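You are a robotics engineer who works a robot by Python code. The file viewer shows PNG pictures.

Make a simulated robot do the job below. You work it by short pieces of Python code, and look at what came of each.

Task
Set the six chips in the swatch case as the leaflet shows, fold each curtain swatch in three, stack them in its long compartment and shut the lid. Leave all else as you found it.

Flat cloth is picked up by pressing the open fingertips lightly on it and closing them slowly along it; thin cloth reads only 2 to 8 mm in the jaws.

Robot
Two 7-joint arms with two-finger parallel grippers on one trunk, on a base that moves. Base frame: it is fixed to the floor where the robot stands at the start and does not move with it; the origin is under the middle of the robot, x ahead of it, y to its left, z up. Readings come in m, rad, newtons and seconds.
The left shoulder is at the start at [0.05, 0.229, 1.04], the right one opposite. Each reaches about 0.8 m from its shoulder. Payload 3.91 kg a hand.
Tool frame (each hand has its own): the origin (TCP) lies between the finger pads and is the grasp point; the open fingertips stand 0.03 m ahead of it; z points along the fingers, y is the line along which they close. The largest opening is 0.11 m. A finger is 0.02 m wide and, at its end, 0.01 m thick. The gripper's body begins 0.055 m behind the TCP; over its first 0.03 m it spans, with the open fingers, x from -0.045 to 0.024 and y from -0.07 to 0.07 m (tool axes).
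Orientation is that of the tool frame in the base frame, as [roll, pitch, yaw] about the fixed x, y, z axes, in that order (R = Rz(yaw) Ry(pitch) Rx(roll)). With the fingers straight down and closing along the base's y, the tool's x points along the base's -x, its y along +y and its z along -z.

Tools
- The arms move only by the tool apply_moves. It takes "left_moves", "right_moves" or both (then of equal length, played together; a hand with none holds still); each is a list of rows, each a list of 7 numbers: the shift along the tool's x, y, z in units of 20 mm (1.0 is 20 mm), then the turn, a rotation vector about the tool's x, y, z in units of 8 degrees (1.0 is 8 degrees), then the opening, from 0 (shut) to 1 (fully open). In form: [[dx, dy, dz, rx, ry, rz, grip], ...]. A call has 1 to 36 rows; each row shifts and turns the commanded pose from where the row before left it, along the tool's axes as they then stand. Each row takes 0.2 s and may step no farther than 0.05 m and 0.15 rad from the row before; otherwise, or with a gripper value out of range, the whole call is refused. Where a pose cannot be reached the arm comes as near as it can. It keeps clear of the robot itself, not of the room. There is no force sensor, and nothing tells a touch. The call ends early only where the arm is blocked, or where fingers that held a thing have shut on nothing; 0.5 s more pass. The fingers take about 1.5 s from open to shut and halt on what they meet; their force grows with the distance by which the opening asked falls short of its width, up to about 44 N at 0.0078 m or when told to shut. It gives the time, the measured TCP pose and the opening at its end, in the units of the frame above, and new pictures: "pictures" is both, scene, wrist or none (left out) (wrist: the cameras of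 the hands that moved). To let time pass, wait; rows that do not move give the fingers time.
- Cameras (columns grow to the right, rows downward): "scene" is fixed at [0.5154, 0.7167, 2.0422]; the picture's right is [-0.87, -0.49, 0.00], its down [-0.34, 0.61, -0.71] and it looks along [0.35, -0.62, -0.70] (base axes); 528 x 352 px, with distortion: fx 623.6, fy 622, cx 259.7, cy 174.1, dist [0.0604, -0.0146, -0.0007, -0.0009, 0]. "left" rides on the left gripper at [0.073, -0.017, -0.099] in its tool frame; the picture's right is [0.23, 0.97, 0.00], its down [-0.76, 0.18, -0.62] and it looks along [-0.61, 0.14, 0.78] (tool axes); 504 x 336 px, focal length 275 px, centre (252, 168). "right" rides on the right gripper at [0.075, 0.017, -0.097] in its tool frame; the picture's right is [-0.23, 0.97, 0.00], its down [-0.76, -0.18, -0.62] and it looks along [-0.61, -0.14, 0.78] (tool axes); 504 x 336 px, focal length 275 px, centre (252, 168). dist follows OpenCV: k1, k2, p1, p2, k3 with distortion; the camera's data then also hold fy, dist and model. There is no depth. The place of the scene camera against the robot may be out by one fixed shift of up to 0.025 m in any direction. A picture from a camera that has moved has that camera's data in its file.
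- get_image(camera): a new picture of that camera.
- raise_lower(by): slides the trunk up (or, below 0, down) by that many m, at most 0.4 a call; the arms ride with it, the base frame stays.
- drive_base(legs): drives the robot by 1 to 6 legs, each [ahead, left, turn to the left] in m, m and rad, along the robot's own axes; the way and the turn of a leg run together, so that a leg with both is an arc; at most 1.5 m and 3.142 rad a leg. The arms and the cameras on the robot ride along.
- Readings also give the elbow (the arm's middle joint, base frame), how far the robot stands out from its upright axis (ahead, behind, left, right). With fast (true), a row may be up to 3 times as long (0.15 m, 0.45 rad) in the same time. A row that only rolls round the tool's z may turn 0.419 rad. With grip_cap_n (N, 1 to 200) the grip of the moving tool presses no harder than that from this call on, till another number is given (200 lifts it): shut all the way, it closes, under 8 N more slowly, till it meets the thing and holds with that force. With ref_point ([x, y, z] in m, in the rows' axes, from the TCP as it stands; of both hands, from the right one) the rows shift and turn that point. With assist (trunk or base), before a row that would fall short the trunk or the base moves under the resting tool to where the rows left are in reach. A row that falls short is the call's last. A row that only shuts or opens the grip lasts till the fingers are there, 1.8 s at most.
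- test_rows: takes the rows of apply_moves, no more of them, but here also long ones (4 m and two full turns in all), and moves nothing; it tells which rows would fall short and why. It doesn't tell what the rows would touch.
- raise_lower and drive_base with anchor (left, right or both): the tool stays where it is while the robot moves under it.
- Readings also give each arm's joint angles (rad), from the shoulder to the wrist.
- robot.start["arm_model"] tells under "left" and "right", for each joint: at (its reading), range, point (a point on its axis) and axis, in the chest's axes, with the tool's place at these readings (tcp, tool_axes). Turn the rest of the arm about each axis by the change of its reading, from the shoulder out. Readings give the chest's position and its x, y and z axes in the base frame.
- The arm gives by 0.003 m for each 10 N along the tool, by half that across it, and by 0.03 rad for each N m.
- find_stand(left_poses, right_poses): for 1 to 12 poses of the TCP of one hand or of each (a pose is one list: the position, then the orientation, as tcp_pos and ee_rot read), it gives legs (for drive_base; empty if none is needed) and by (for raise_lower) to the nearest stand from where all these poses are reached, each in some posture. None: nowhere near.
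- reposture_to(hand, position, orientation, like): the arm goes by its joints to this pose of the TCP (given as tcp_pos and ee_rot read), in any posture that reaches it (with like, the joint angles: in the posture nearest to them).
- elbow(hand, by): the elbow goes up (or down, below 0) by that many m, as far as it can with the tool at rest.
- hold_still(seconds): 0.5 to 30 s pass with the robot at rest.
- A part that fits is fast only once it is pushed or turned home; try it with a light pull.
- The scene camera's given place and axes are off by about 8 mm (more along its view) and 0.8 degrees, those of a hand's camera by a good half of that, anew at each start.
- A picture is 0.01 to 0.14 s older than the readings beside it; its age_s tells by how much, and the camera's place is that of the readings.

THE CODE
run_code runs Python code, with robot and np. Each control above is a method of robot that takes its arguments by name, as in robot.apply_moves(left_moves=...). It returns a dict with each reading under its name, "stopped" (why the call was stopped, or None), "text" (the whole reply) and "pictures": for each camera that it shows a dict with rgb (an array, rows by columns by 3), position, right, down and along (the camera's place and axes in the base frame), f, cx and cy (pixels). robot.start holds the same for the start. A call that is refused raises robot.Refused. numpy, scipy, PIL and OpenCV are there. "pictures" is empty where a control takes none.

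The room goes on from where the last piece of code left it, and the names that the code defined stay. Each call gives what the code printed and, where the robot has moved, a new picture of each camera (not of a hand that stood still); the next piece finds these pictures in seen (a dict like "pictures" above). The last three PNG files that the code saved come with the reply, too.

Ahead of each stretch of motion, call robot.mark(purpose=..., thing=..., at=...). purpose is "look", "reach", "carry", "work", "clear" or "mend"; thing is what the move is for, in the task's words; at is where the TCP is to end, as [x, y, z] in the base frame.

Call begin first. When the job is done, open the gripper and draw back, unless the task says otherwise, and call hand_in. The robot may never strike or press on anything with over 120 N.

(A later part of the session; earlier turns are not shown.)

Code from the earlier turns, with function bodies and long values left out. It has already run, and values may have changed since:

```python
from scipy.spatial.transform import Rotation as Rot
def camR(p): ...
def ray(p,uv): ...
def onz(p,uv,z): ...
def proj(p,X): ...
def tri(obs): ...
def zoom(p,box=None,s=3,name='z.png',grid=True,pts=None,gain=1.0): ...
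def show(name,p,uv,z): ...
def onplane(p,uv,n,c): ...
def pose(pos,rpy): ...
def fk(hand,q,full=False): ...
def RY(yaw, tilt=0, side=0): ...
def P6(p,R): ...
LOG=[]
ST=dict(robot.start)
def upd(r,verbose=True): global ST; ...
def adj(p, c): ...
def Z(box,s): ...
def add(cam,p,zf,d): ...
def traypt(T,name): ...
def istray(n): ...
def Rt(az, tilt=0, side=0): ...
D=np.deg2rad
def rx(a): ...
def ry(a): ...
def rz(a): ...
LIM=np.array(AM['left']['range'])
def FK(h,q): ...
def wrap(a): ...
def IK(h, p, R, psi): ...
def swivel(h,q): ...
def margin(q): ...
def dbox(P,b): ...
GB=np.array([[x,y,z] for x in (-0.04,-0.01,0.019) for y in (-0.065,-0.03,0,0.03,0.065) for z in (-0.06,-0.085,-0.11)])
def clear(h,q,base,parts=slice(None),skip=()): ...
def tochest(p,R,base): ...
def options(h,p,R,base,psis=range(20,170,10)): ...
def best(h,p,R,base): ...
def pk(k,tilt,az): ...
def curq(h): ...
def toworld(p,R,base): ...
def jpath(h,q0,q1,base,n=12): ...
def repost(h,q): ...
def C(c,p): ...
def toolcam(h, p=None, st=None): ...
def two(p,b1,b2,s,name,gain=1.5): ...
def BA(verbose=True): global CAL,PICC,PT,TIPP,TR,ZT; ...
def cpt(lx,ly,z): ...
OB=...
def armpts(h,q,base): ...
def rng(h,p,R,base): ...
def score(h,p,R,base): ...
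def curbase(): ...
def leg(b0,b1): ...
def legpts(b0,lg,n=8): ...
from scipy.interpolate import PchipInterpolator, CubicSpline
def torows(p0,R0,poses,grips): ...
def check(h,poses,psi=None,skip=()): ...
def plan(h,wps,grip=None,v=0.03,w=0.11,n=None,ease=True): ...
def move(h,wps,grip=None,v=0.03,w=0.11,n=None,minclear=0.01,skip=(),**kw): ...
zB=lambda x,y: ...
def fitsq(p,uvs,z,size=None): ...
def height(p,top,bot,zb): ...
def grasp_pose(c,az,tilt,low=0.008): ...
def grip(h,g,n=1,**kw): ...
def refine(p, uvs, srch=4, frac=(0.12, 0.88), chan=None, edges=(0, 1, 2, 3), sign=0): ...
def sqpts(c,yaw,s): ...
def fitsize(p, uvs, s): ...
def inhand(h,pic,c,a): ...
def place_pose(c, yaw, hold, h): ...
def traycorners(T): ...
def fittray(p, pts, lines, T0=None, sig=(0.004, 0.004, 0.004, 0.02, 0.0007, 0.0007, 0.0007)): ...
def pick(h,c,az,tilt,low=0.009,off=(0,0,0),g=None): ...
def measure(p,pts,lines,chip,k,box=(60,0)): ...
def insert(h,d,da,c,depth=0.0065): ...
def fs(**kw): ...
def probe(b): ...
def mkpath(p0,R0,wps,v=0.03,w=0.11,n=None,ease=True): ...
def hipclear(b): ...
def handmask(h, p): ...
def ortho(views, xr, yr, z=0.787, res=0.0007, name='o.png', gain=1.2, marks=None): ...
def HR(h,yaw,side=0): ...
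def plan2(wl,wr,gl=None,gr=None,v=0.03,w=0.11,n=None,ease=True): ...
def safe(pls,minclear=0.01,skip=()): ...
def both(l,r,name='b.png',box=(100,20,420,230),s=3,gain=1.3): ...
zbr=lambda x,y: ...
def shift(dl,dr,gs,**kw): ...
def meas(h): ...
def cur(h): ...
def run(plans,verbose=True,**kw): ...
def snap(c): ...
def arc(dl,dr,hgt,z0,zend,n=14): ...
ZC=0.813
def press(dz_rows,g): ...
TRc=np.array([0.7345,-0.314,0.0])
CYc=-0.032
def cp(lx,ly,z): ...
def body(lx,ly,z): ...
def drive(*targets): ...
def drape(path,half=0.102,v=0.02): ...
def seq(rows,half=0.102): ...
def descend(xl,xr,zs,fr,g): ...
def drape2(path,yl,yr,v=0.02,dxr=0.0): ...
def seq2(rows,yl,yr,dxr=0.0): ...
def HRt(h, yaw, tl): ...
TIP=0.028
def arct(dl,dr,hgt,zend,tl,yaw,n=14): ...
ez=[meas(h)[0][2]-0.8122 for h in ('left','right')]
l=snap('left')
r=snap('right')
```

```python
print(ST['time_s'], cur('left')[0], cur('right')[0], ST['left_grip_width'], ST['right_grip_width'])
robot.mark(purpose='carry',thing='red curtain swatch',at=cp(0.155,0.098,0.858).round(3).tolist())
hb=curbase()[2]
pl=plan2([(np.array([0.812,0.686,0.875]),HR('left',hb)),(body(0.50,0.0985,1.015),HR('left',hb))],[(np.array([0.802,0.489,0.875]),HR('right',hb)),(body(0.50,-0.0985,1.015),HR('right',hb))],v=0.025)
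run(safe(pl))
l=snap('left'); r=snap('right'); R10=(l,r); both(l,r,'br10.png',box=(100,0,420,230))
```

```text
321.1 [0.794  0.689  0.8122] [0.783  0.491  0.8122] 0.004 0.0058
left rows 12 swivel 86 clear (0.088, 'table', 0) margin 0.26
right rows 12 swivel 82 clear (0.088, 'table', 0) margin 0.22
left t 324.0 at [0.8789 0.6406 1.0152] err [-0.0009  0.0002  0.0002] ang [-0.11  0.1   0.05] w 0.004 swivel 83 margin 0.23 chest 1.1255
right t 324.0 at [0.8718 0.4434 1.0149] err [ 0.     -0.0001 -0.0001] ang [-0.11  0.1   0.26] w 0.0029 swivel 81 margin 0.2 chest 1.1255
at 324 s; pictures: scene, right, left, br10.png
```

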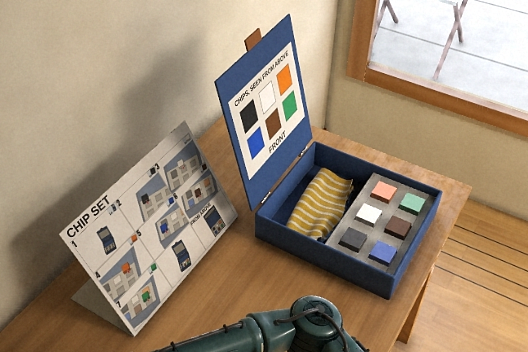

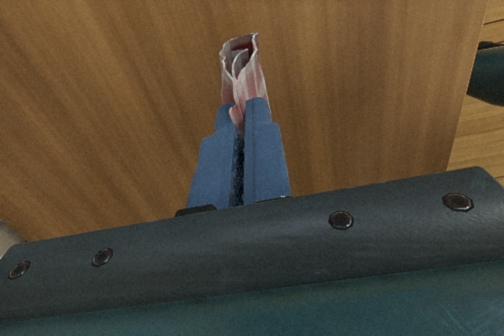

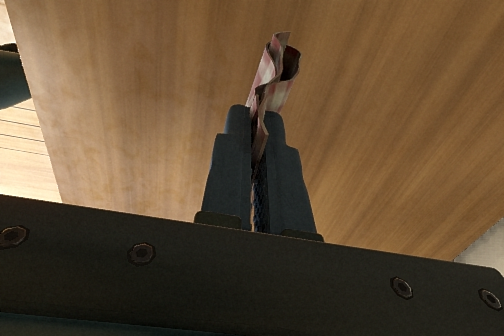

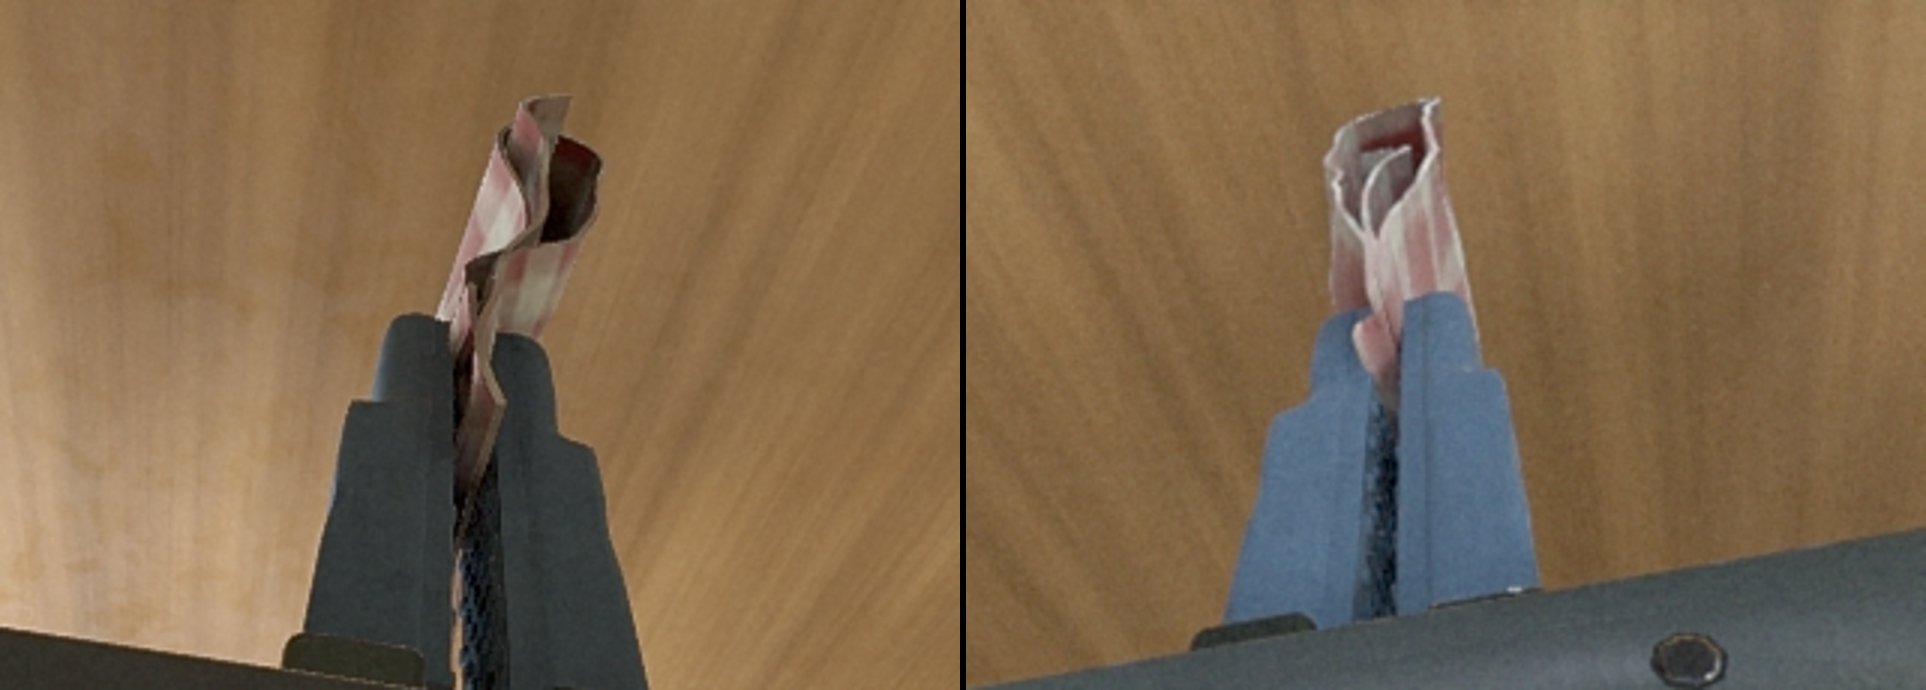

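```python
s=snap('scene'); zoom(s,(260,140,400,260),7,'zs10.png',gain=1.4,grid=False); S10=s
robot.mark(purpose='carry',thing='red curtain swatch',at=cp(0.15,0.098,0.858).round(3).tolist())
drive((0.375,-0.305,CYc))
l=snap('left'); r=snap('right'); R11=(l,r); both(l,r,'br11.png',box=(60,0,460,240),s=2)
ortho([('left',l),('right',r)],(0.80,1.04),(-0.50,-0.14),z=0.815,res=0.0005,name='or11.png',gain=1.4)
```

```text
base [ 0.3757 -0.2966 -0.0316  1.1257] [array([ 0.877 , -0.2138,  1.0147]), array([ 0.872 , -0.4108,  1.015 ])] 0.004 0.0029
at 332 s; pictures: scene, right, left, zs10.png, br11.png, or11.png
```

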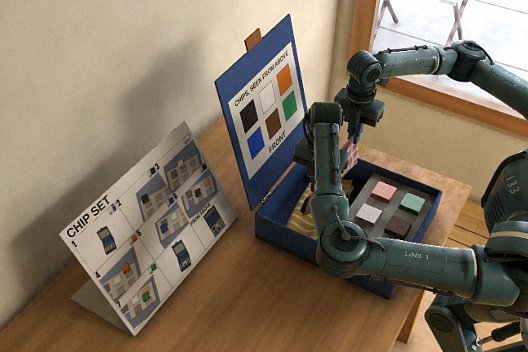

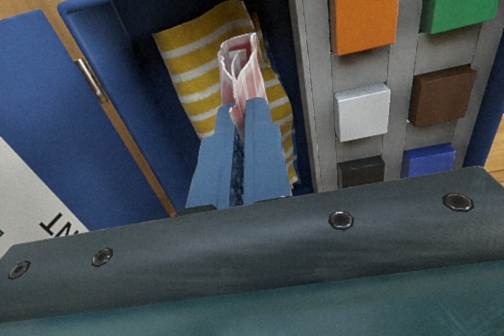

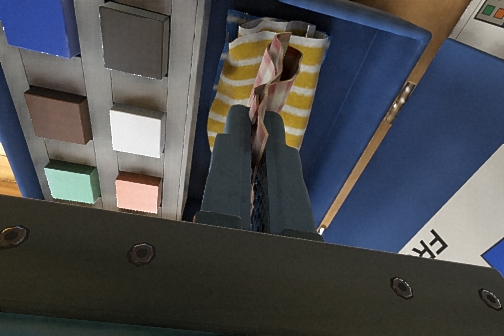

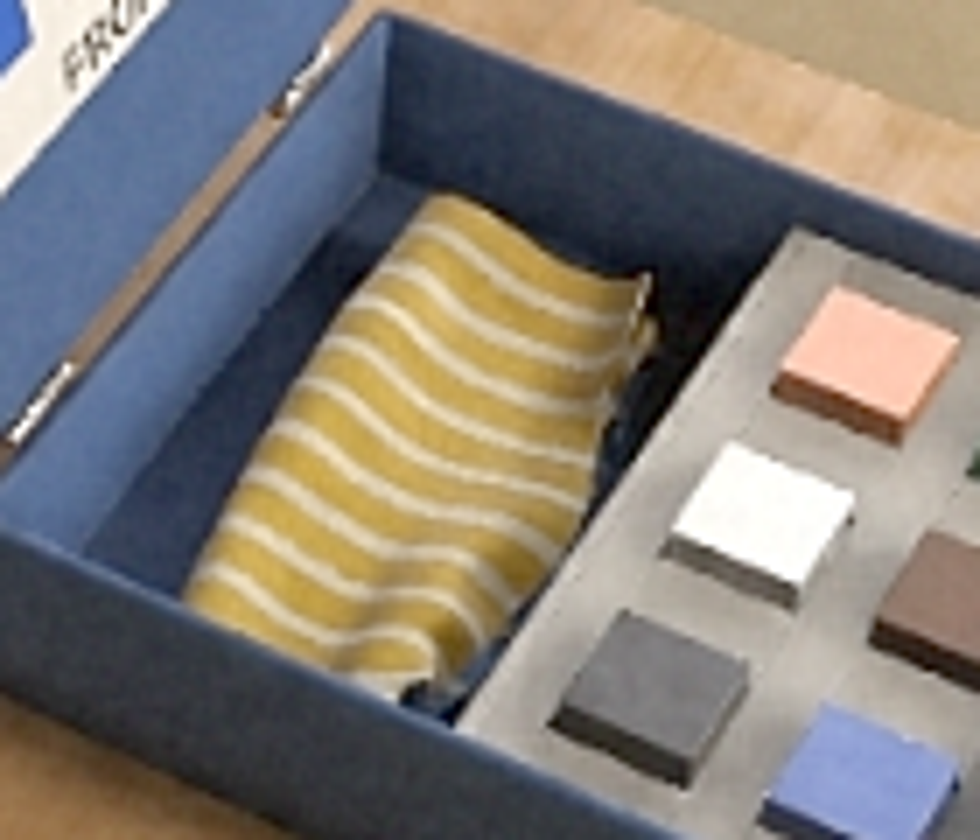

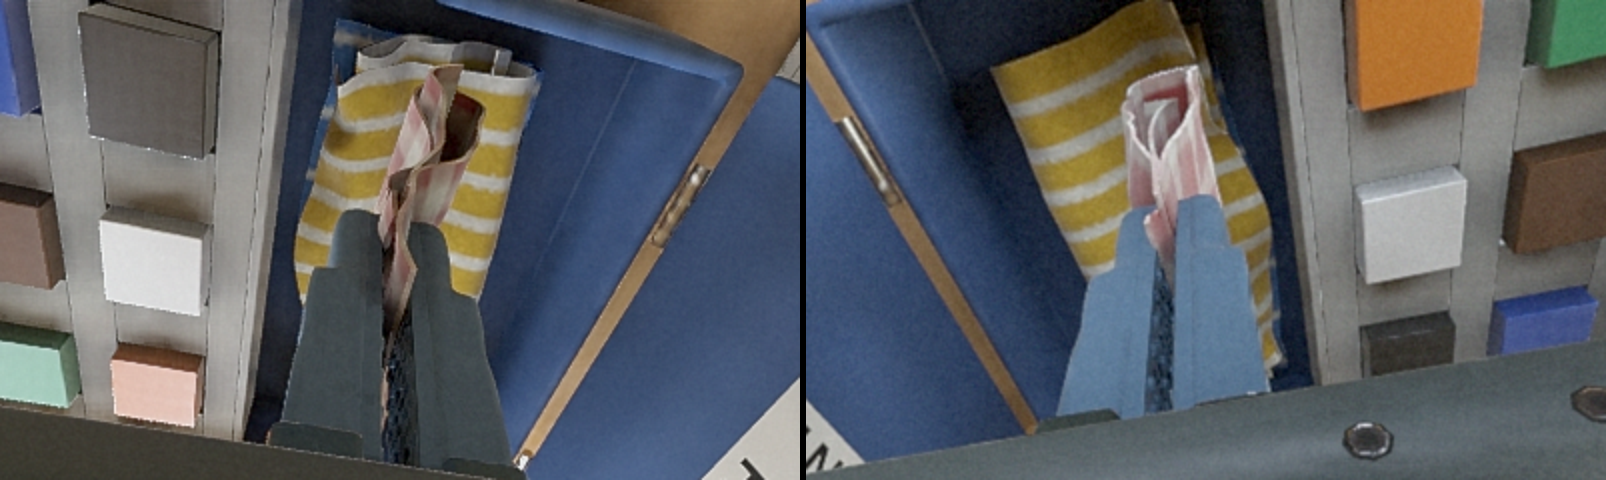

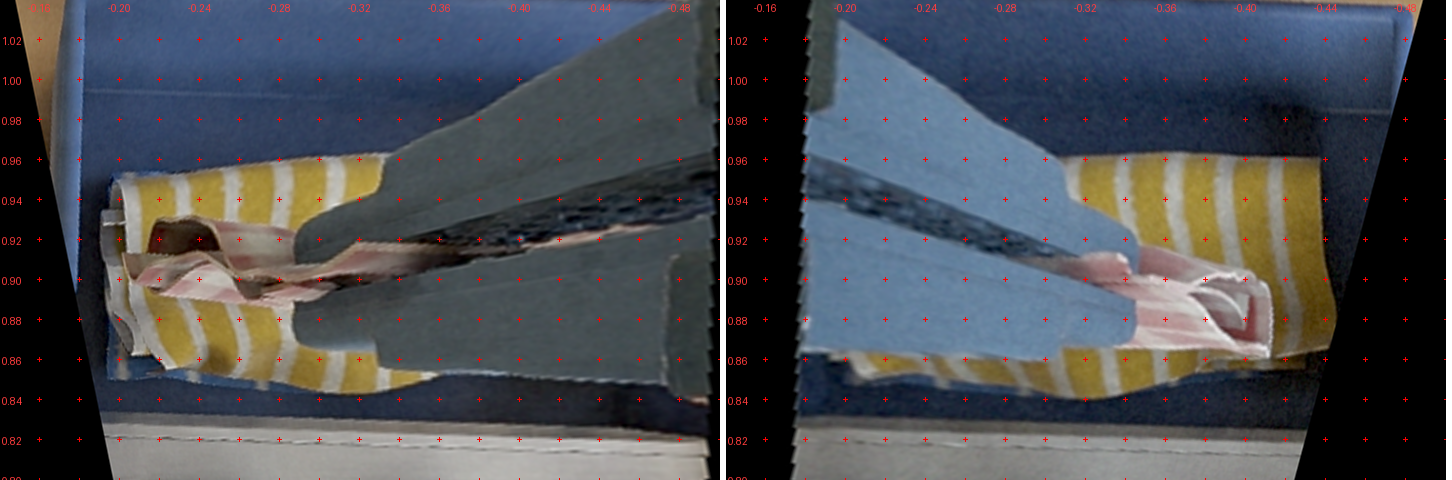

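```python
robot.mark(purpose='carry',thing='red curtain swatch',at=cp(0.146,0.098,0.858).round(3).tolist())
pathL=[(0.19,0.985),(0.208,0.937),(0.201,0.913),(0.175,0.886),(0.151,0.869),(0.146,0.858)]
pathR=[(0.196,0.985),(0.218,0.937),(0.21,0.913),(0.18,0.886),(0.154,0.869),(0.149,0.858)]
pl=plan2([(cp(x,0.0975,z),HR('left',CYc)) for x,z in pathL],[(cp(x,-0.0995,z),HR('right',CYc)) for x,z in pathR],v=0.018)
run(safe(pl,minclear=0.008))
l=snap('left'); r=snap('right'); R12=(l,r); both(l,r,'br12.png',gain=1.5)
ortho([('left',l),('right',r)],(0.80,1.04),(-0.50,-0.14),z=0.826,res=0.0005,name='or12.png',gain=1.5)
```

```text
left rows 15 swivel 83 clear (0.031, 'lid', 7) margin 0.23
right rows 15 swivel 81 clear (0.022, 'lid', 7) margin 0.21
left t 335.8 at [ 0.8838 -0.2216  0.8582] err [ 0.0003 -0.0004  0.0002] ang [-0.17  0.04  0.24] w 0.004 swivel 84 margin 0.49 chest 1.1264
right t 335.8 at [ 0.8804 -0.418   0.8582] err [0.0002 0.0002 0.0002] ang [ 0.11 -0.03  0.05] w 0.0029 swivel 82 margin 0.47 chest 1.1264
at 336 s; pictures: scene, right, left, br12.png, or12.png
```

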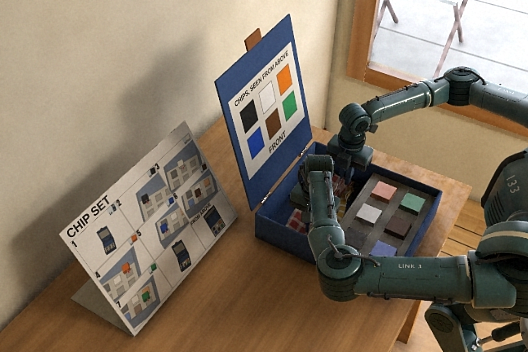

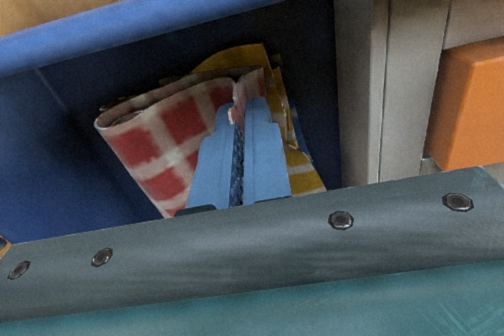

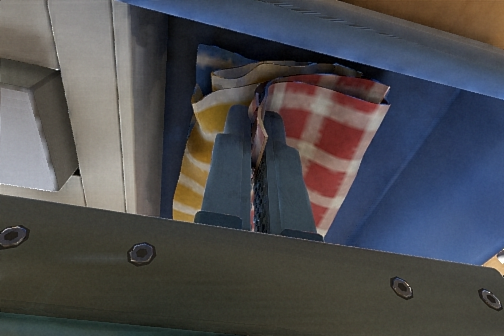

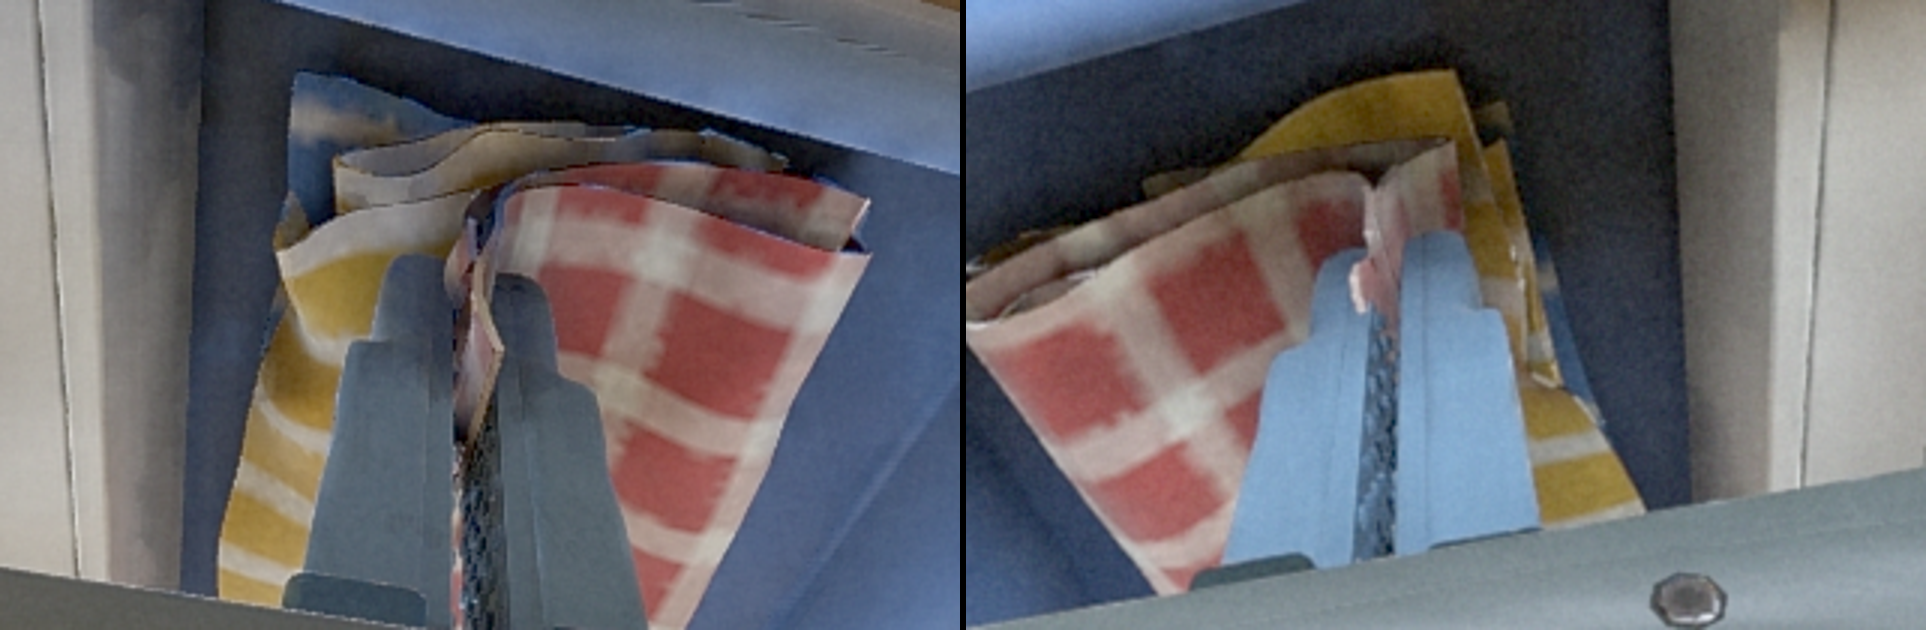

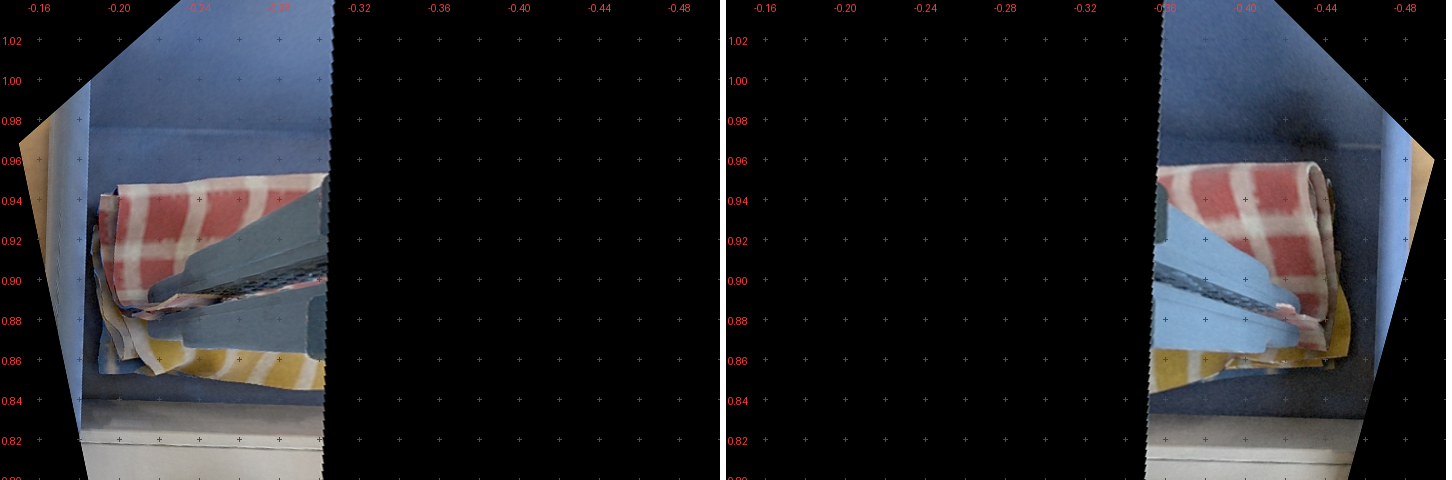

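```python
robot.mark(purpose='clear',thing='red curtain swatch',at=cp(0.15,0.098,0.945).round(3).tolist())
run(safe(seq2([(0.144,0.861,0.15),(0.141,0.864,0.3),(0.139,0.866,0.42),(0.139,0.868,0.45),(0.139,0.88,0.47),(0.141,0.9,0.5),(0.145,0.922,0.5),(0.148,0.938,0.5),(0.15,0.945,0.5)],0.0975,-0.0995,dxr=0.001),minclear=0.002))
l=snap('left'); r=snap('right'); R13=(l,r); both(l,r,'br13.png',gain=1.5,box=(100,0,420,230))
ortho([('left',l),('right',r)],(0.80,1.04),(-0.50,-0.14),z=0.828,res=0.0005,name='or13.png',gain=1.5)
```

```text
left rows 9 swivel 84 clear (0.053, 'wallL', 0) margin 0.35
right rows 9 swivel 82 clear (0.052, 'wallR', 0) margin 0.33
left t 338.1 at [ 0.8879 -0.2216  0.9449] err [ 0.0004 -0.0003 -0.0001] ang [-0.11  0.04 -0.16] w 0.0547 swivel 84 margin 0.35 chest 1.1232
right t 338.1 at [ 0.882  -0.4186  0.9446] err [-0.0002 -0.0003 -0.0004] ang [-0.   -0.02  0.05] w 0.0547 swivel 82 margin 0.32 chest 1.1232
at 338 s; pictures: scene, right, left, br13.png, or13.png
```

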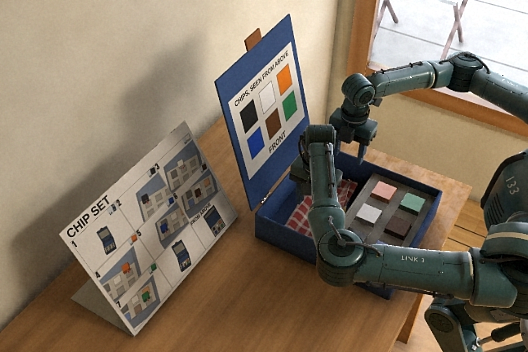

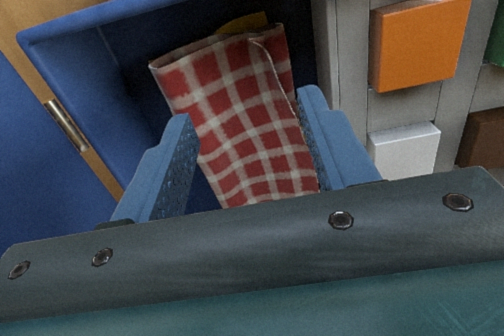

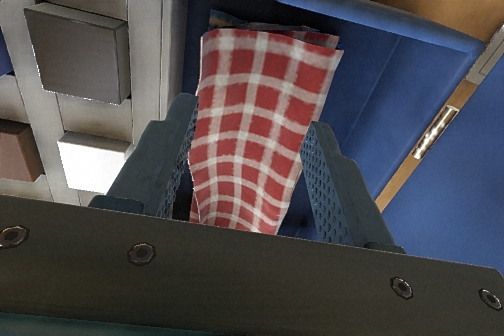

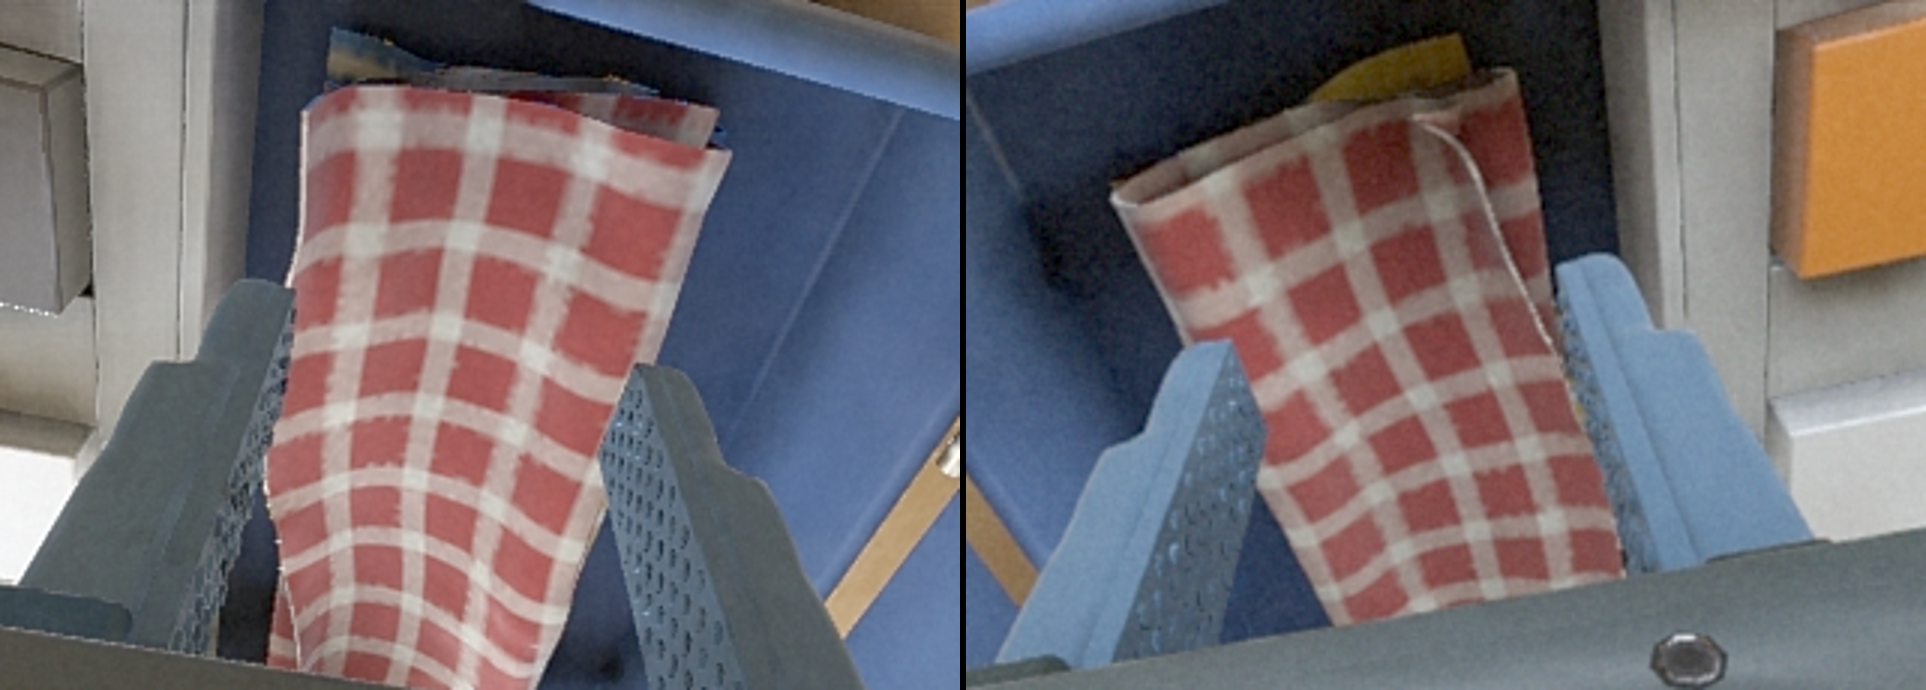

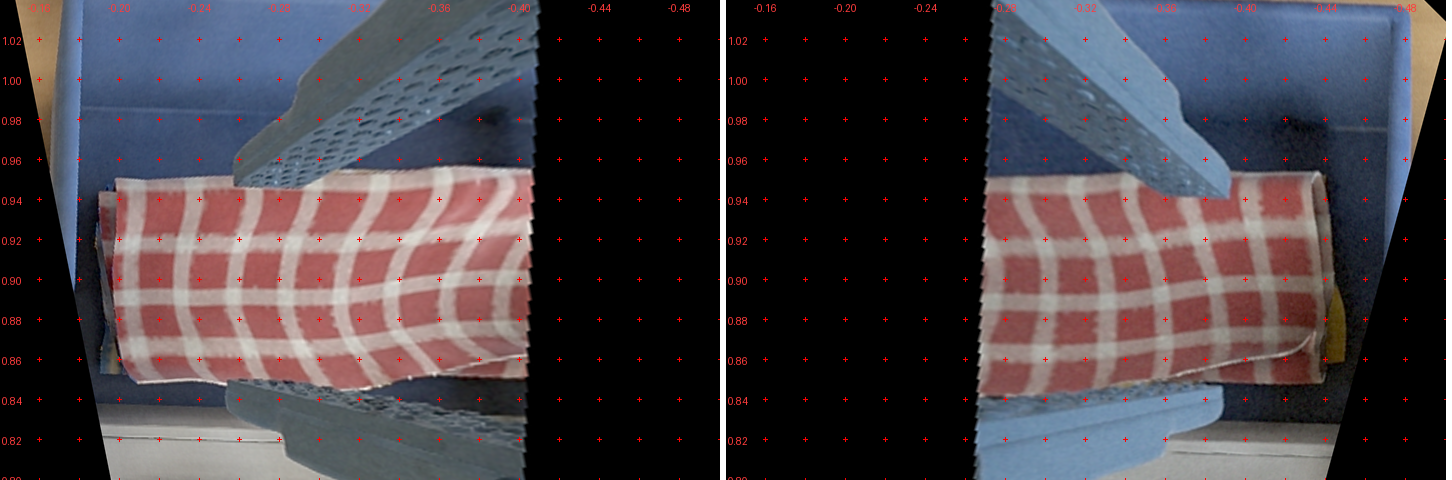

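```python
zoom(S10,(200,0,330,130),7,'zl1.png',gain=1.3,grid=True)
zoom(S10,(340,170,460,310),7,'zl2.png',gain=1.6,grid=False)
print(ST['trunk travel left (down, up)'], np.round(LIM,2).tolist())
# which stored hand pictures show the lid's top edge / right edge / the front wall?
tabp=np.array([1.115,-0.327,1.255]); cor=np.array([1.105,-0.485,1.24]); fw=np.array([0.641,-0.311,0.85])
for i,(c,p) in enumerate(LOG):
    if c=='scene': continue
    pc=C(c,p); o=[]
    for nm,X in (('tab',tabp),('cor',cor),('front',fw)):
        d=(X-pc['position'])@pc['along']
        if d>0.03:
            u,v=proj(pc,X)[0]
            if 5<u<499 and 5<v<330 and handmask(c,p)[int(v),int(u)] and (nm!='front' or pc['position'][0]<0.63): o.append((nm,int(u),int(v),round(float(d),2)))
    if o: print(i,c,pc['position'].round(2),o)
```

```text
[-0.346, 0.157] [[-1.15, 2.97], [-0.4, 2.57], [-2.57, 2.57], [0.03, 2.51], [-2.86, 2.86], [-2.01, 2.01], [-3.0, 3.0]]
at 338 s; pictures: zl1.png, zl2.png
```

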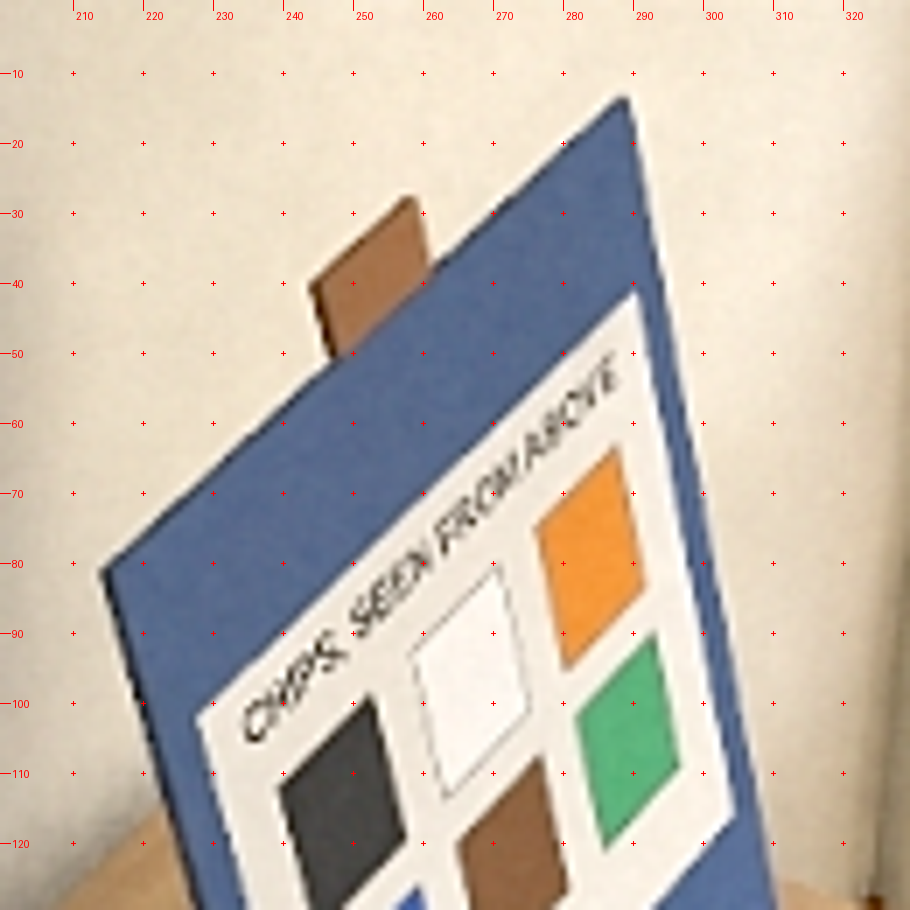

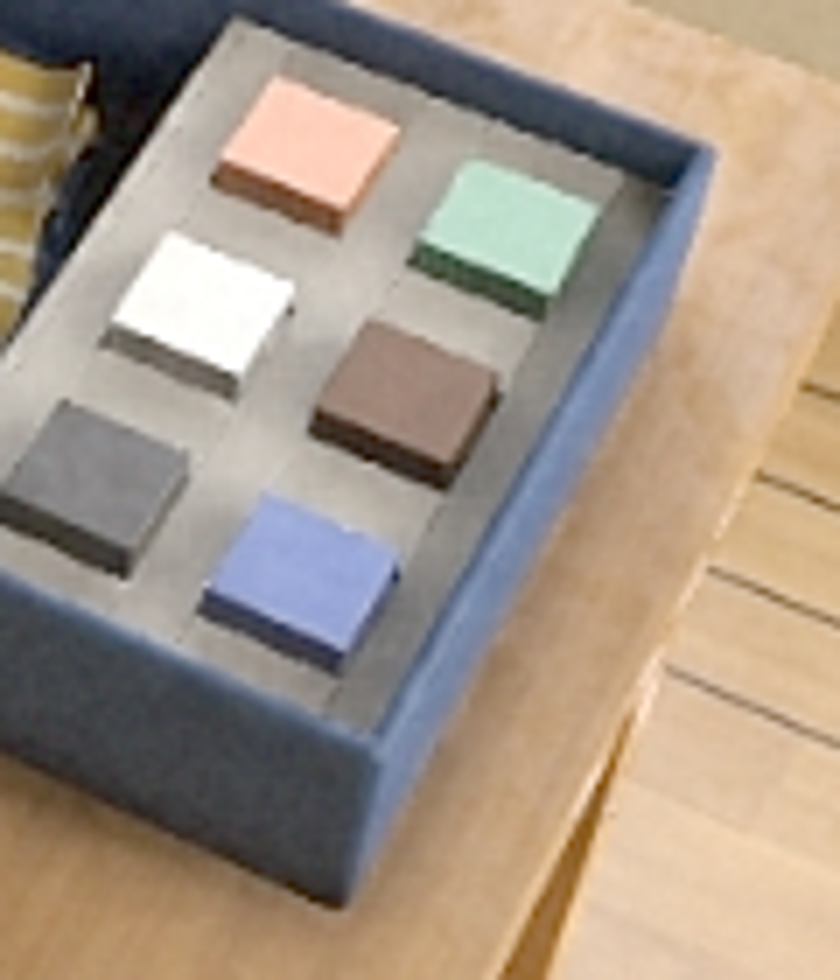

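```python
print(GB.round(3).tolist())
def tray(X): return rz(-CYc)@(np.array(X)-np.array([TRc[0],TRc[1],0]))
print(TRc)
for k in ['lidBL','lidBR','labBL','labBR','labTL','caseBLt','caseBRt','caseFRt','caseFLb']: print(k,tray(PT[k]).round(4))
P=np.array([PT[k] for k in ['lidBL','lidBR','labBL','labBR','labTL']]); c=P.mean(0); nrm=np.linalg.svd(P-c)[2][2]; print(nrm, np.rad2deg(np.arcsin(abs(nrm[2]))), (P-c)@nrm)
sc=C('scene',S10)
for nm,uv in (('TL',(215.6,81.3)),('TR',(289,13.5)),('tabTL',(245.2,40.5)),('tabTR',(258.6,27.8)),('tabBL',(248,50.3)),('tabBR',(261,37.5)),('labTL',(227.7,101.8)),('labTR',(290.2,41.3)),('TLback',(213.8,80.5))):
    o,d=ray(sc,uv); X=o+d*((c-o)@nrm)/(d@nrm); print(nm,X.round(4),tray(X).round(4))
```

```text
[[-0.04, -0.065, -0.06], [-0.04, -0.065, -0.085], [-0.04, -0.065, -0.11], [-0.04, -0.03, -0.06], [-0.04, -0.03, -0.085], [-0.04, -0.03, -0.11], [-0.04, 0.0, -0.06], [-0.04, 0.0, -0.085], [-0.04, 0.0, -0.11], [-0.04, 0.03, -0.06], [-0.04, 0.03, -0.085], [-0.04, 0.03, -0.11], [-0.04, 0.065, -0.06], [-0.04, 0.065, -0.085], [-0.04, 0.065, -0.11], [-0.01, -0.065, -0.06], [-0.01, -0.065, -0.085], [-0.01, -0.065, -0.11], [-0.01, -0.03, -0.06], [-0.01, -0.03, -0.085], [-0.01, -0.03, -0.11], [-0.01, 0.0, -0.06], [-0.01, 0.0, -0.085], [-0.01, 0.0, -0.11], [-0.01, 0.03, -0.06], [-0.01, 0.03, -0.085], [-0.01, 0.03, -0.11], [-0.01, 0.065, -0.06], [-0.01, 0.065, -0.085], [-0.01, 0.065, -0.11], [0.019, -0.065, -0.06], [0.019, -0.065, -0.085], [0.019, -0.065, -0.11], [0.019, -0.03, -0.06], [0.019, -0.03, -0.085], [0.019, -0.03, -0.11], [0.019, 0.0, -0.06], [0.019, 0.0, -0.085], [0.019, 0.0, -0.11], [0.019, 0.03, -0.06], [0.019, 0.03, -0.085], [0.019, 0.03, -0.11], [0.019, 0.065, -0.06], [0.019, 0.065, -0.085], [0.019, 0.065, -0.11]]
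[ 0.7345 -0.314   0.    ]
lidBL [0.2823 0.1557 0.878 ]
lidBR [ 0.281  -0.1595  0.8792]
labBL [0.2981 0.1388 0.9617]
labBR [ 0.2993 -0.1405  0.9621]
labTL [0.3537 0.136  1.173 ]
caseBLt [0.2711 0.1557 0.8731]
caseBRt [ 0.2734 -0.1595  0.8715]
caseFRt [-0.0903 -0.157   0.8737]
caseFLb [-0.0912  0.1548  0.7869]
[ 0.9708 -0.0337 -0.2375] 13.739787147049944 [ 0.0017  0.001  -0.0028 -0.001   0.0011]
TL [ 1.1068 -0.1687  1.2336] [0.3675 0.1572 1.2336]
TR [ 1.0966 -0.48    1.2358] [ 0.3672 -0.1544  1.2358]
tabTL [ 1.109  -0.2953  1.2607] [0.3738 0.0307 1.2607]
tabTR [ 1.1075 -0.3519  1.2624] [ 0.374  -0.0259  1.2624]
tabBL [ 1.1031 -0.2969  1.2367] [0.3679 0.0289 1.2367]
tabBR [ 1.1017 -0.3529  1.2388] [ 0.3682 -0.0271  1.2388]
labTL [ 1.0912 -0.1879  1.1726] [0.3525 0.1374 1.1726]
labTR [ 1.0818 -0.4636  1.1732] [ 0.3519 -0.1384  1.1732]
TLback [ 1.1081 -0.1641  1.2381] [0.3686 0.1618 1.2381]
at 338 s; pictures: none, as the robot has not moved
```

```python
HX,HZ,YE,TH=0.279,0.874,-0.158,0.005
def lidax(th):
    Rc=rz(CYc); return Rc@np.array([-np.cos(th),0,np.sin(th)]),Rc@np.array([np.sin(th),0,np.cos(th)]),Rc@np.array([0,1.,0])
def fork(th,rho,be,ga,w,s0=0.006,sg=-1,off=0.0):
    # the outer finger's face lies `off` behind the lid's outer corner; s0: where along the finger the edge is
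    u,n,yv=lidax(th); z0=np.cos(ga)*yv-np.sin(ga)*u; z=np.cos(be)*z0+np.sin(be)*n; yo=np.cos(be)*n-np.sin(be)*z0
    cor=cp(HX,YE,HZ)+rho*u+(0.0005+TH)*n
    p=cor-s0*z-(w/2-off)*yo; y=sg*yo
    return p,np.stack([np.cross(y,z),y,z],1)
b=curbase(); print(curq('right'))
for sg in (-1,1):
  for rho in (0.33,):
    for th,be,ga in [(103.5,45,0),(103.5,45,-20),(103.5,45,20),(90,35,0),(75,25,0),(60,15,0),(60,15,20),(45,10,0),(45,10,20),(30,5,0),(30,5,25),(15,0,0),(15,0,25),(15,-15,25),(2,0,0),(2,0,25),(2,-15,25),(2,-15,0)]:
        p,R=fork(D(th),rho,D(be),D(ga),0.03,sg=sg); o=[]
        for ps in (30,55,80,100):
            qs=IK('right',*tochest(p,R,b),D(ps))
            o.append([(round(margin(q),2),q[4:].round(1).tolist()) for q in qs if q[5]<0] )
        print(sg,th,be,ga,o)
```

```text
[ 1.485  0.459 -1.41   1.485  1.484 -1.686 -0.555]
-1 103.5 45 0 [[(0.78, [1.4, -1.0, -0.4])], [(0.96, [1.7, -0.8, -0.4])], [(0.64, [2.2, -0.5, -0.5])], [(0.06, [2.8, -0.4, -0.8])]]
-1 103.5 45 -20 [[(0.79, [1.4, -0.7, -0.2])], [(0.99, [1.8, -0.5, -0.2])], [(0.34, [2.5, -0.2, -0.6])], [(0.26, [-2.6, -0.2, -1.5])]]
-1 103.5 45 20 [[(0.73, [1.3, -1.2, -0.6])], [(0.89, [1.6, -1.0, -0.5])], [(0.81, [2.1, -0.8, -0.6])], [(0.39, [2.5, -0.7, -0.8])]]
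-1 90 35 0 [[(0.9, [1.6, -1.0, -0.6])], [(0.89, [2.0, -0.7, -0.6])], [(0.26, [2.6, -0.5, -1.0])], []]
-1 75 25 0 [[(0.8, [1.8, -1.0, -0.9])], [(0.59, [2.3, -0.7, -1.1])], [], [(0.22, [-2.6, -0.6, -2.1])]]
-1 60 15 0 [[(0.63, [2.1, -1.1, -1.2])], [(0.4, [2.5, -0.8, -1.5])], [], [(0.18, [-2.7, -0.7, -2.4]), (0.01, [-2.7, -0.7, -2.4])]]
-1 60 15 20 [[(0.51, [1.7, -1.2, -1.0])], [(0.51, [2.0, -0.9, -1.1])], [(0.39, [2.5, -0.6, -1.4])], []]
-1 45 10 0 [[(0.46, [2.1, -1.2, -1.6])], [(0.36, [2.5, -0.9, -1.9])], [], [(0.08, [-2.8, -0.8, -2.8])]]
-1 45 10 20 [[(0.27, [1.8, -1.2, -1.3])], [(0.27, [2.0, -0.8, -1.4])], [(0.27, [2.5, -0.5, -1.9])], []]
-1 30 5 0 [[(0.4, [2.1, -1.4, -2.0])], [(0.4, [2.4, -1.1, -2.3])], [], []]
-1 30 5 25 [[(0.09, [1.7, -1.2, -1.7])], [(0.09, [1.9, -0.8, -1.8])], [(0.09, [2.4, -0.5, -2.2])], []]
-1 15 0 0 [[(0.43, [2.0, -1.5, -2.5])], [(0.33, [2.3, -1.2, -2.7])], [], []]
-1 15 0 25 [[(0.14, [1.7, -1.2, -2.3])], [(0.14, [2.0, -0.8, -2.5])], [(0.14, [2.4, -0.5, -2.8])], []]
-1 15 -15 25 [[(0.09, [1.6, -1.4, -2.1])], [(0.09, [1.7, -1.0, -2.1])], [(0.09, [2.0, -0.6, -2.3])], [(0.09, [2.5, -0.4, -2.7])]]
-1 2 0 0 [[(0.09, [2.0, -1.6, -2.9])], [], [(0.12, [2.6, -1.0, 2.9])], []]
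-1 2 0 25 [[(0.07, [1.8, -1.2, -2.9])], [], [(0.24, [2.6, -0.6, 2.8])], []]
-1 2 -15 25 [[(0.21, [1.6, -1.3, -2.7])], [(0.21, [1.8, -0.9, -2.7])], [(0.09, [2.1, -0.5, -2.9])], [(0.1, [2.8, -0.3, 2.8])]]
-1 2 -15 0 [[(0.24, [1.8, -1.6, -2.8])], [(0.12, [2.0, -1.3, -2.9])], [], [(0.15, [2.7, -0.8, 2.9])]]
1 103.5 45 0 [[(0.22, [1.4, -1.0, 2.8])], [(0.22, [1.7, -0.8, 2.8])], [(0.37, [2.2, -0.5, 2.6])], [(0.06, [2.8, -0.4, 2.3])]]
1 103.5 45 -20 [[(0.02, [1.4, -0.7, 3.0])], [(0.04, [1.8, -0.5, 3.0])], [(0.34, [2.5, -0.2, 2.6])], [(0.26, [-2.6, -0.2, 1.7])]]
1 103.5 45 20 [[(0.42, [1.3, -1.2, 2.6])], [(0.39, [1.6, -1.0, 2.6])], [(0.46, [2.1, -0.8, 2.5])], [(0.39, [2.5, -0.7, 2.4])]]
1 90 35 0 [[(0.42, [1.6, -1.0, 2.6])], [(0.5, [2.0, -0.7, 2.5])], [(0.26, [2.6, -0.5, 2.1])], []]
1 75 25 0 [[(0.73, [1.8, -1.0, 2.3])], [(0.59, [2.3, -0.7, 2.1])], [], [(0.22, [-2.6, -0.6, 1.0])]]
1 60 15 0 [[(0.63, [2.1, -1.1, 1.9])], [(0.4, [2.5, -0.8, 1.6])], [], [(0.18, [-2.7, -0.7, 0.7]), (0.01, [-2.7, -0.7, 0.7])]]
1 60 15 20 [[(0.51, [1.7, -1.2, 2.2])], [(0.51, [2.0, -0.9, 2.1])], [(0.39, [2.5, -0.6, 1.7])], []]
1 45 10 0 [[(0.46, [2.1, -1.2, 1.5])], [(0.36, [2.5, -0.9, 1.3])], [], [(0.08, [-2.8, -0.8, 0.4])]]
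1 45 10 20 [[(0.27, [1.8, -1.2, 1.8])], [(0.27, [2.0, -0.8, 1.7])], [(0.27, [2.5, -0.5, 1.3])], []]
1 30 5 0 [[(0.4, [2.1, -1.4, 1.1])], [(0.4, [2.4, -1.1, 0.9])], [], []]
1 30 5 25 [[(0.09, [1.7, -1.2, 1.4])], [(0.09, [1.9, -0.8, 1.3])], [(0.09, [2.4, -0.5, 0.9])], []]
1 15 0 0 [[(0.43, [2.0, -1.5, 0.7])], [(0.43, [2.3, -1.2, 0.5])], [(0.19, [2.7, -1.0, 0.1])], []]
1 15 0 25 [[(0.14, [1.7, -1.2, 0.8])], [(0.14, [2.0, -0.8, 0.7])], [(0.14, [2.4, -0.5, 0.3])], []]
1 15 -15 25 [[(0.09, [1.6, -1.4, 1.1])], [(0.09, [1.7, -1.0, 1.0])], [(0.09, [2.0, -0.6, 0.9])], [(0.09, [2.5, -0.4, 0.4])]]
1 2 0 0 [[(0.41, [2.0, -1.6, 0.2])], [(0.58, [2.2, -1.3, 0.0])], [(0.26, [2.6, -1.0, -0.3])], []]
1 2 0 25 [[(0.35, [1.8, -1.2, 0.2])], [(0.35, [2.1, -0.9, 0.0])], [(0.24, [2.6, -0.6, -0.4])], []]
1 2 -15 25 [[(0.21, [1.6, -1.3, 0.5])], [(0.21, [1.8, -0.9, 0.4])], [(0.21, [2.1, -0.5, 0.2])], [(0.1, [2.8, -0.3, -0.4])]]
1 2 -15 0 [[(0.36, [1.8, -1.6, 0.4])], [(0.46, [2.0, -1.3, 0.3])], [(0.46, [2.3, -1.0, 0.0])], [(0.16, [2.7, -0.8, -0.3])]]
at 338 s; pictures: none, as the robot has not moved
```

```python
def fork2(th,rho,be,ga,play=0.008,d=0.022,sg=-1,back=0.0):
    u,n,yv=lidax(th); z0=np.cos(ga)*yv-np.sin(ga)*u; z=np.cos(be)*z0+np.sin(be)*n; yo=np.cos(be)*n-np.sin(be)*z0
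    E=cp(HX,YE,HZ)+rho*u+(0.0005+TH/2)*n
    lo=min(-TH/2*np.cos(be),-d*np.tan(be)-TH/2/np.cos(be)); hi=max(TH/2*np.cos(be),-d*np.tan(be)+TH/2/np.cos(be))
    p=E-(TIP-d+back)*z+(lo+hi)/2*yo; y=sg*yo
    return p,np.stack([np.cross(y,z),y,z],1),(hi-lo+play)/0.11
THS=[2,15,30,45,60,75,90,103.5]
fbe=PchipInterpolator(THS,[-14,-10,-3,5,13,23,33,42]); fga=PchipInterpolator(THS,[10,10,9,7,5,3,0,0]); frho=PchipInterpolator(THS,[0.315,0.315,0.315,0.315,0.318,0.322,0.325,0.325])
def FP(th,**kw): return fork2(D(th),float(frho(th)),D(float(fbe(th))),D(float(fga(th))),**kw)
def lidbox(th):
    u,n,yv=lidax(D(th)); return (cp(HX,-0.001,HZ)+0.188*u+0.003*n,np.stack([n,yv,u],1),np.array([0.003,0.158,0.184]))
pre=FP(103.5,play=0.035,back=0.055)
print(pre[0],pre[1].round(2),pre[2])
p0,R0_=cur('right')
Rmid=R0_@Rot.from_rotvec(0.45*Rot.from_matrix(R0_.T@pre[1]).as_rotvec()).as_matrix()
wr=[(np.array([0.925,-0.485,1.06]),Rmid),(pre[0],pre[1])]
wl=[(np.array([0.83,-0.15,0.965]),HR('left',CYc)),(np.array([0.68,0.09,0.93]),HR('left',CYc))]
APP=plan2(wl,wr,0.5,pre[2],v=0.03,w=0.12)
check('left',APP['left'][0]); check('right',APP['right'][0]); check('right',APP['right'][0],psi=D(55))
ths=list(np.linspace(103.5,3,16))
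poses=APP['right'][0]+[FP(103.5)[:2]]+[FP(t)[:2] for t in ths[1:]]
print(len(poses))
print(robot.test_rows(right_moves=torows(*cur('right'),poses,[0.3]*len(poses)))['text'])
print(robot.test_rows(left_moves=torows(*cur('left'),*APP['left']))['text'])
b=curbase(); lid0=OB['lid']
for t in ths:
    p,R,g=FP(t); o=[]; OB['lid']=lidbox(t)
    for ps in (35,50,65,80):
        qs=[q for q in IK('right',*tochest(p,R,b),D(ps)) if q[5]<0]
        o.append((round(margin(qs[0]),2),round(float(qs[0][6]),2),round(clear('right',qs[0],b)[0],3),clear('right',qs[0],b)[1]) if qs else None)
    print(round(t),p.round(3),round(g*0.11,3),o)
OB['lid']=lid0
```

```text
[ 1.0385 -0.52    1.2007] [[-0.23 -0.7   0.67]
 [ 0.01  0.69  0.72]
 [-0.97  0.17 -0.16]] 0.5457348442023809
left rows 16 swivel 84 clear (0.096, 'lid', 0) margin 0.21
right rows 16 swivel 82 clear (0.09, 'lid', 0) margin 0.34
right rows 16 swivel 55 clear (0.09, 'lid', 0) margin 0.03
32
every row is in reach
every row is in reach
104 [ 1.076 -0.48   1.192] 0.033 [(0.83, -0.44, 0.059, 'lid'), (0.93, -0.46, 0.059, 'lid'), (0.83, -0.52, 0.059, 'lid'), (0.5, -0.65, 0.059, 'lid')]
97 [ 1.039 -0.481  1.198] 0.03 [(0.89, -0.52, 0.059, 'lid'), (1.0, -0.56, 0.059, 'lid'), (0.72, -0.66, 0.059, 'lid'), (0.35, -0.85, 0.059, 'lid')]
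90 [ 1.002 -0.482  1.199] 0.027 [(0.95, -0.64, 0.059, 'lid'), (0.89, -0.7, 0.059, 'lid'), (0.59, -0.84, 0.059, 'lid'), (0.18, -1.09, 0.059, 'lid')]
83 [ 0.966 -0.482  1.195] 0.025 [(0.99, -0.77, 0.058, 'lid'), (0.79, -0.86, 0.058, 'lid'), (0.47, -1.03, 0.058, 'lid'), (0.05, -1.32, 0.058, 'lid')]
77 [ 0.93  -0.482  1.187] 0.023 [(0.89, -0.91, 0.057, 'lid'), (0.71, -1.01, 0.057, 'lid'), (0.39, -1.21, 0.057, 'lid'), None]
70 [ 0.896 -0.482  1.175] 0.021 [(0.8, -1.05, 0.057, 'lid'), (0.64, -1.17, 0.057, 'lid'), (0.33, -1.38, 0.057, 'lid'), None]
63 [ 0.863 -0.481  1.159] 0.019 [(0.72, -1.19, 0.056, 'lid'), (0.59, -1.32, 0.056, 'lid'), (0.29, -1.53, 0.056, 'lid'), None]
57 [ 0.833 -0.481  1.139] 0.017 [(0.64, -1.32, 0.055, 'lid'), (0.57, -1.46, 0.055, 'lid'), (0.29, -1.67, 0.055, 'lid'), None]
50 [ 0.805 -0.48   1.116] 0.016 [(0.56, -1.46, 0.055, 'lid'), (0.56, -1.6, 0.055, 'lid'), (0.31, -1.8, 0.055, 'lid'), None]
43 [ 0.779 -0.479  1.091] 0.015 [(0.49, -1.59, 0.054, 'lid'), (0.49, -1.73, 0.054, 'lid'), (0.35, -1.93, 0.054, 'lid'), (0.03, -2.2, 0.054, 'lid')]
36 [ 0.756 -0.479  1.064] 0.013 [(0.43, -1.73, 0.054, 'lid'), (0.43, -1.86, 0.054, 'lid'), (0.41, -2.05, 0.054, 'lid'), (0.12, -2.31, 0.054, 'lid')]
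30 [ 0.736 -0.478  1.034] 0.014 [(0.37, -1.88, 0.053, 'lid'), (0.37, -2.0, 0.053, 'lid'), (0.37, -2.18, 0.053, 'lid'), (0.21, -2.42, 0.053, 'lid')]
23 [ 0.72  -0.477  1.002] 0.015 [(0.34, -2.05, 0.052, 'lid'), (0.34, -2.16, 0.052, 'lid'), (0.34, -2.31, 0.052, 'lid'), (0.31, -2.54, 0.052, 'lid')]
16 [ 0.707 -0.477  0.969] 0.017 [(0.32, -2.23, 0.052, 'lid'), (0.32, -2.32, 0.052, 'lid'), (0.32, -2.46, 0.052, 'lid'), (0.32, -2.67, 0.052, 'lid')]
10 [ 0.698 -0.476  0.934] 0.018 [(0.33, -2.44, 0.052, 'lid'), (0.33, -2.51, 0.052, 'lid'), (0.33, -2.64, 0.052, 'lid'), (0.17, -2.83, 0.052, 'lid')]
3 [ 0.693 -0.476  0.898] 0.018 [(0.35, -2.65, 0.052, 'lid'), (0.28, -2.72, 0.052, 'lid'), (0.17, -2.83, 0.052, 'lid'), None]
at 338 s; pictures: scene
```

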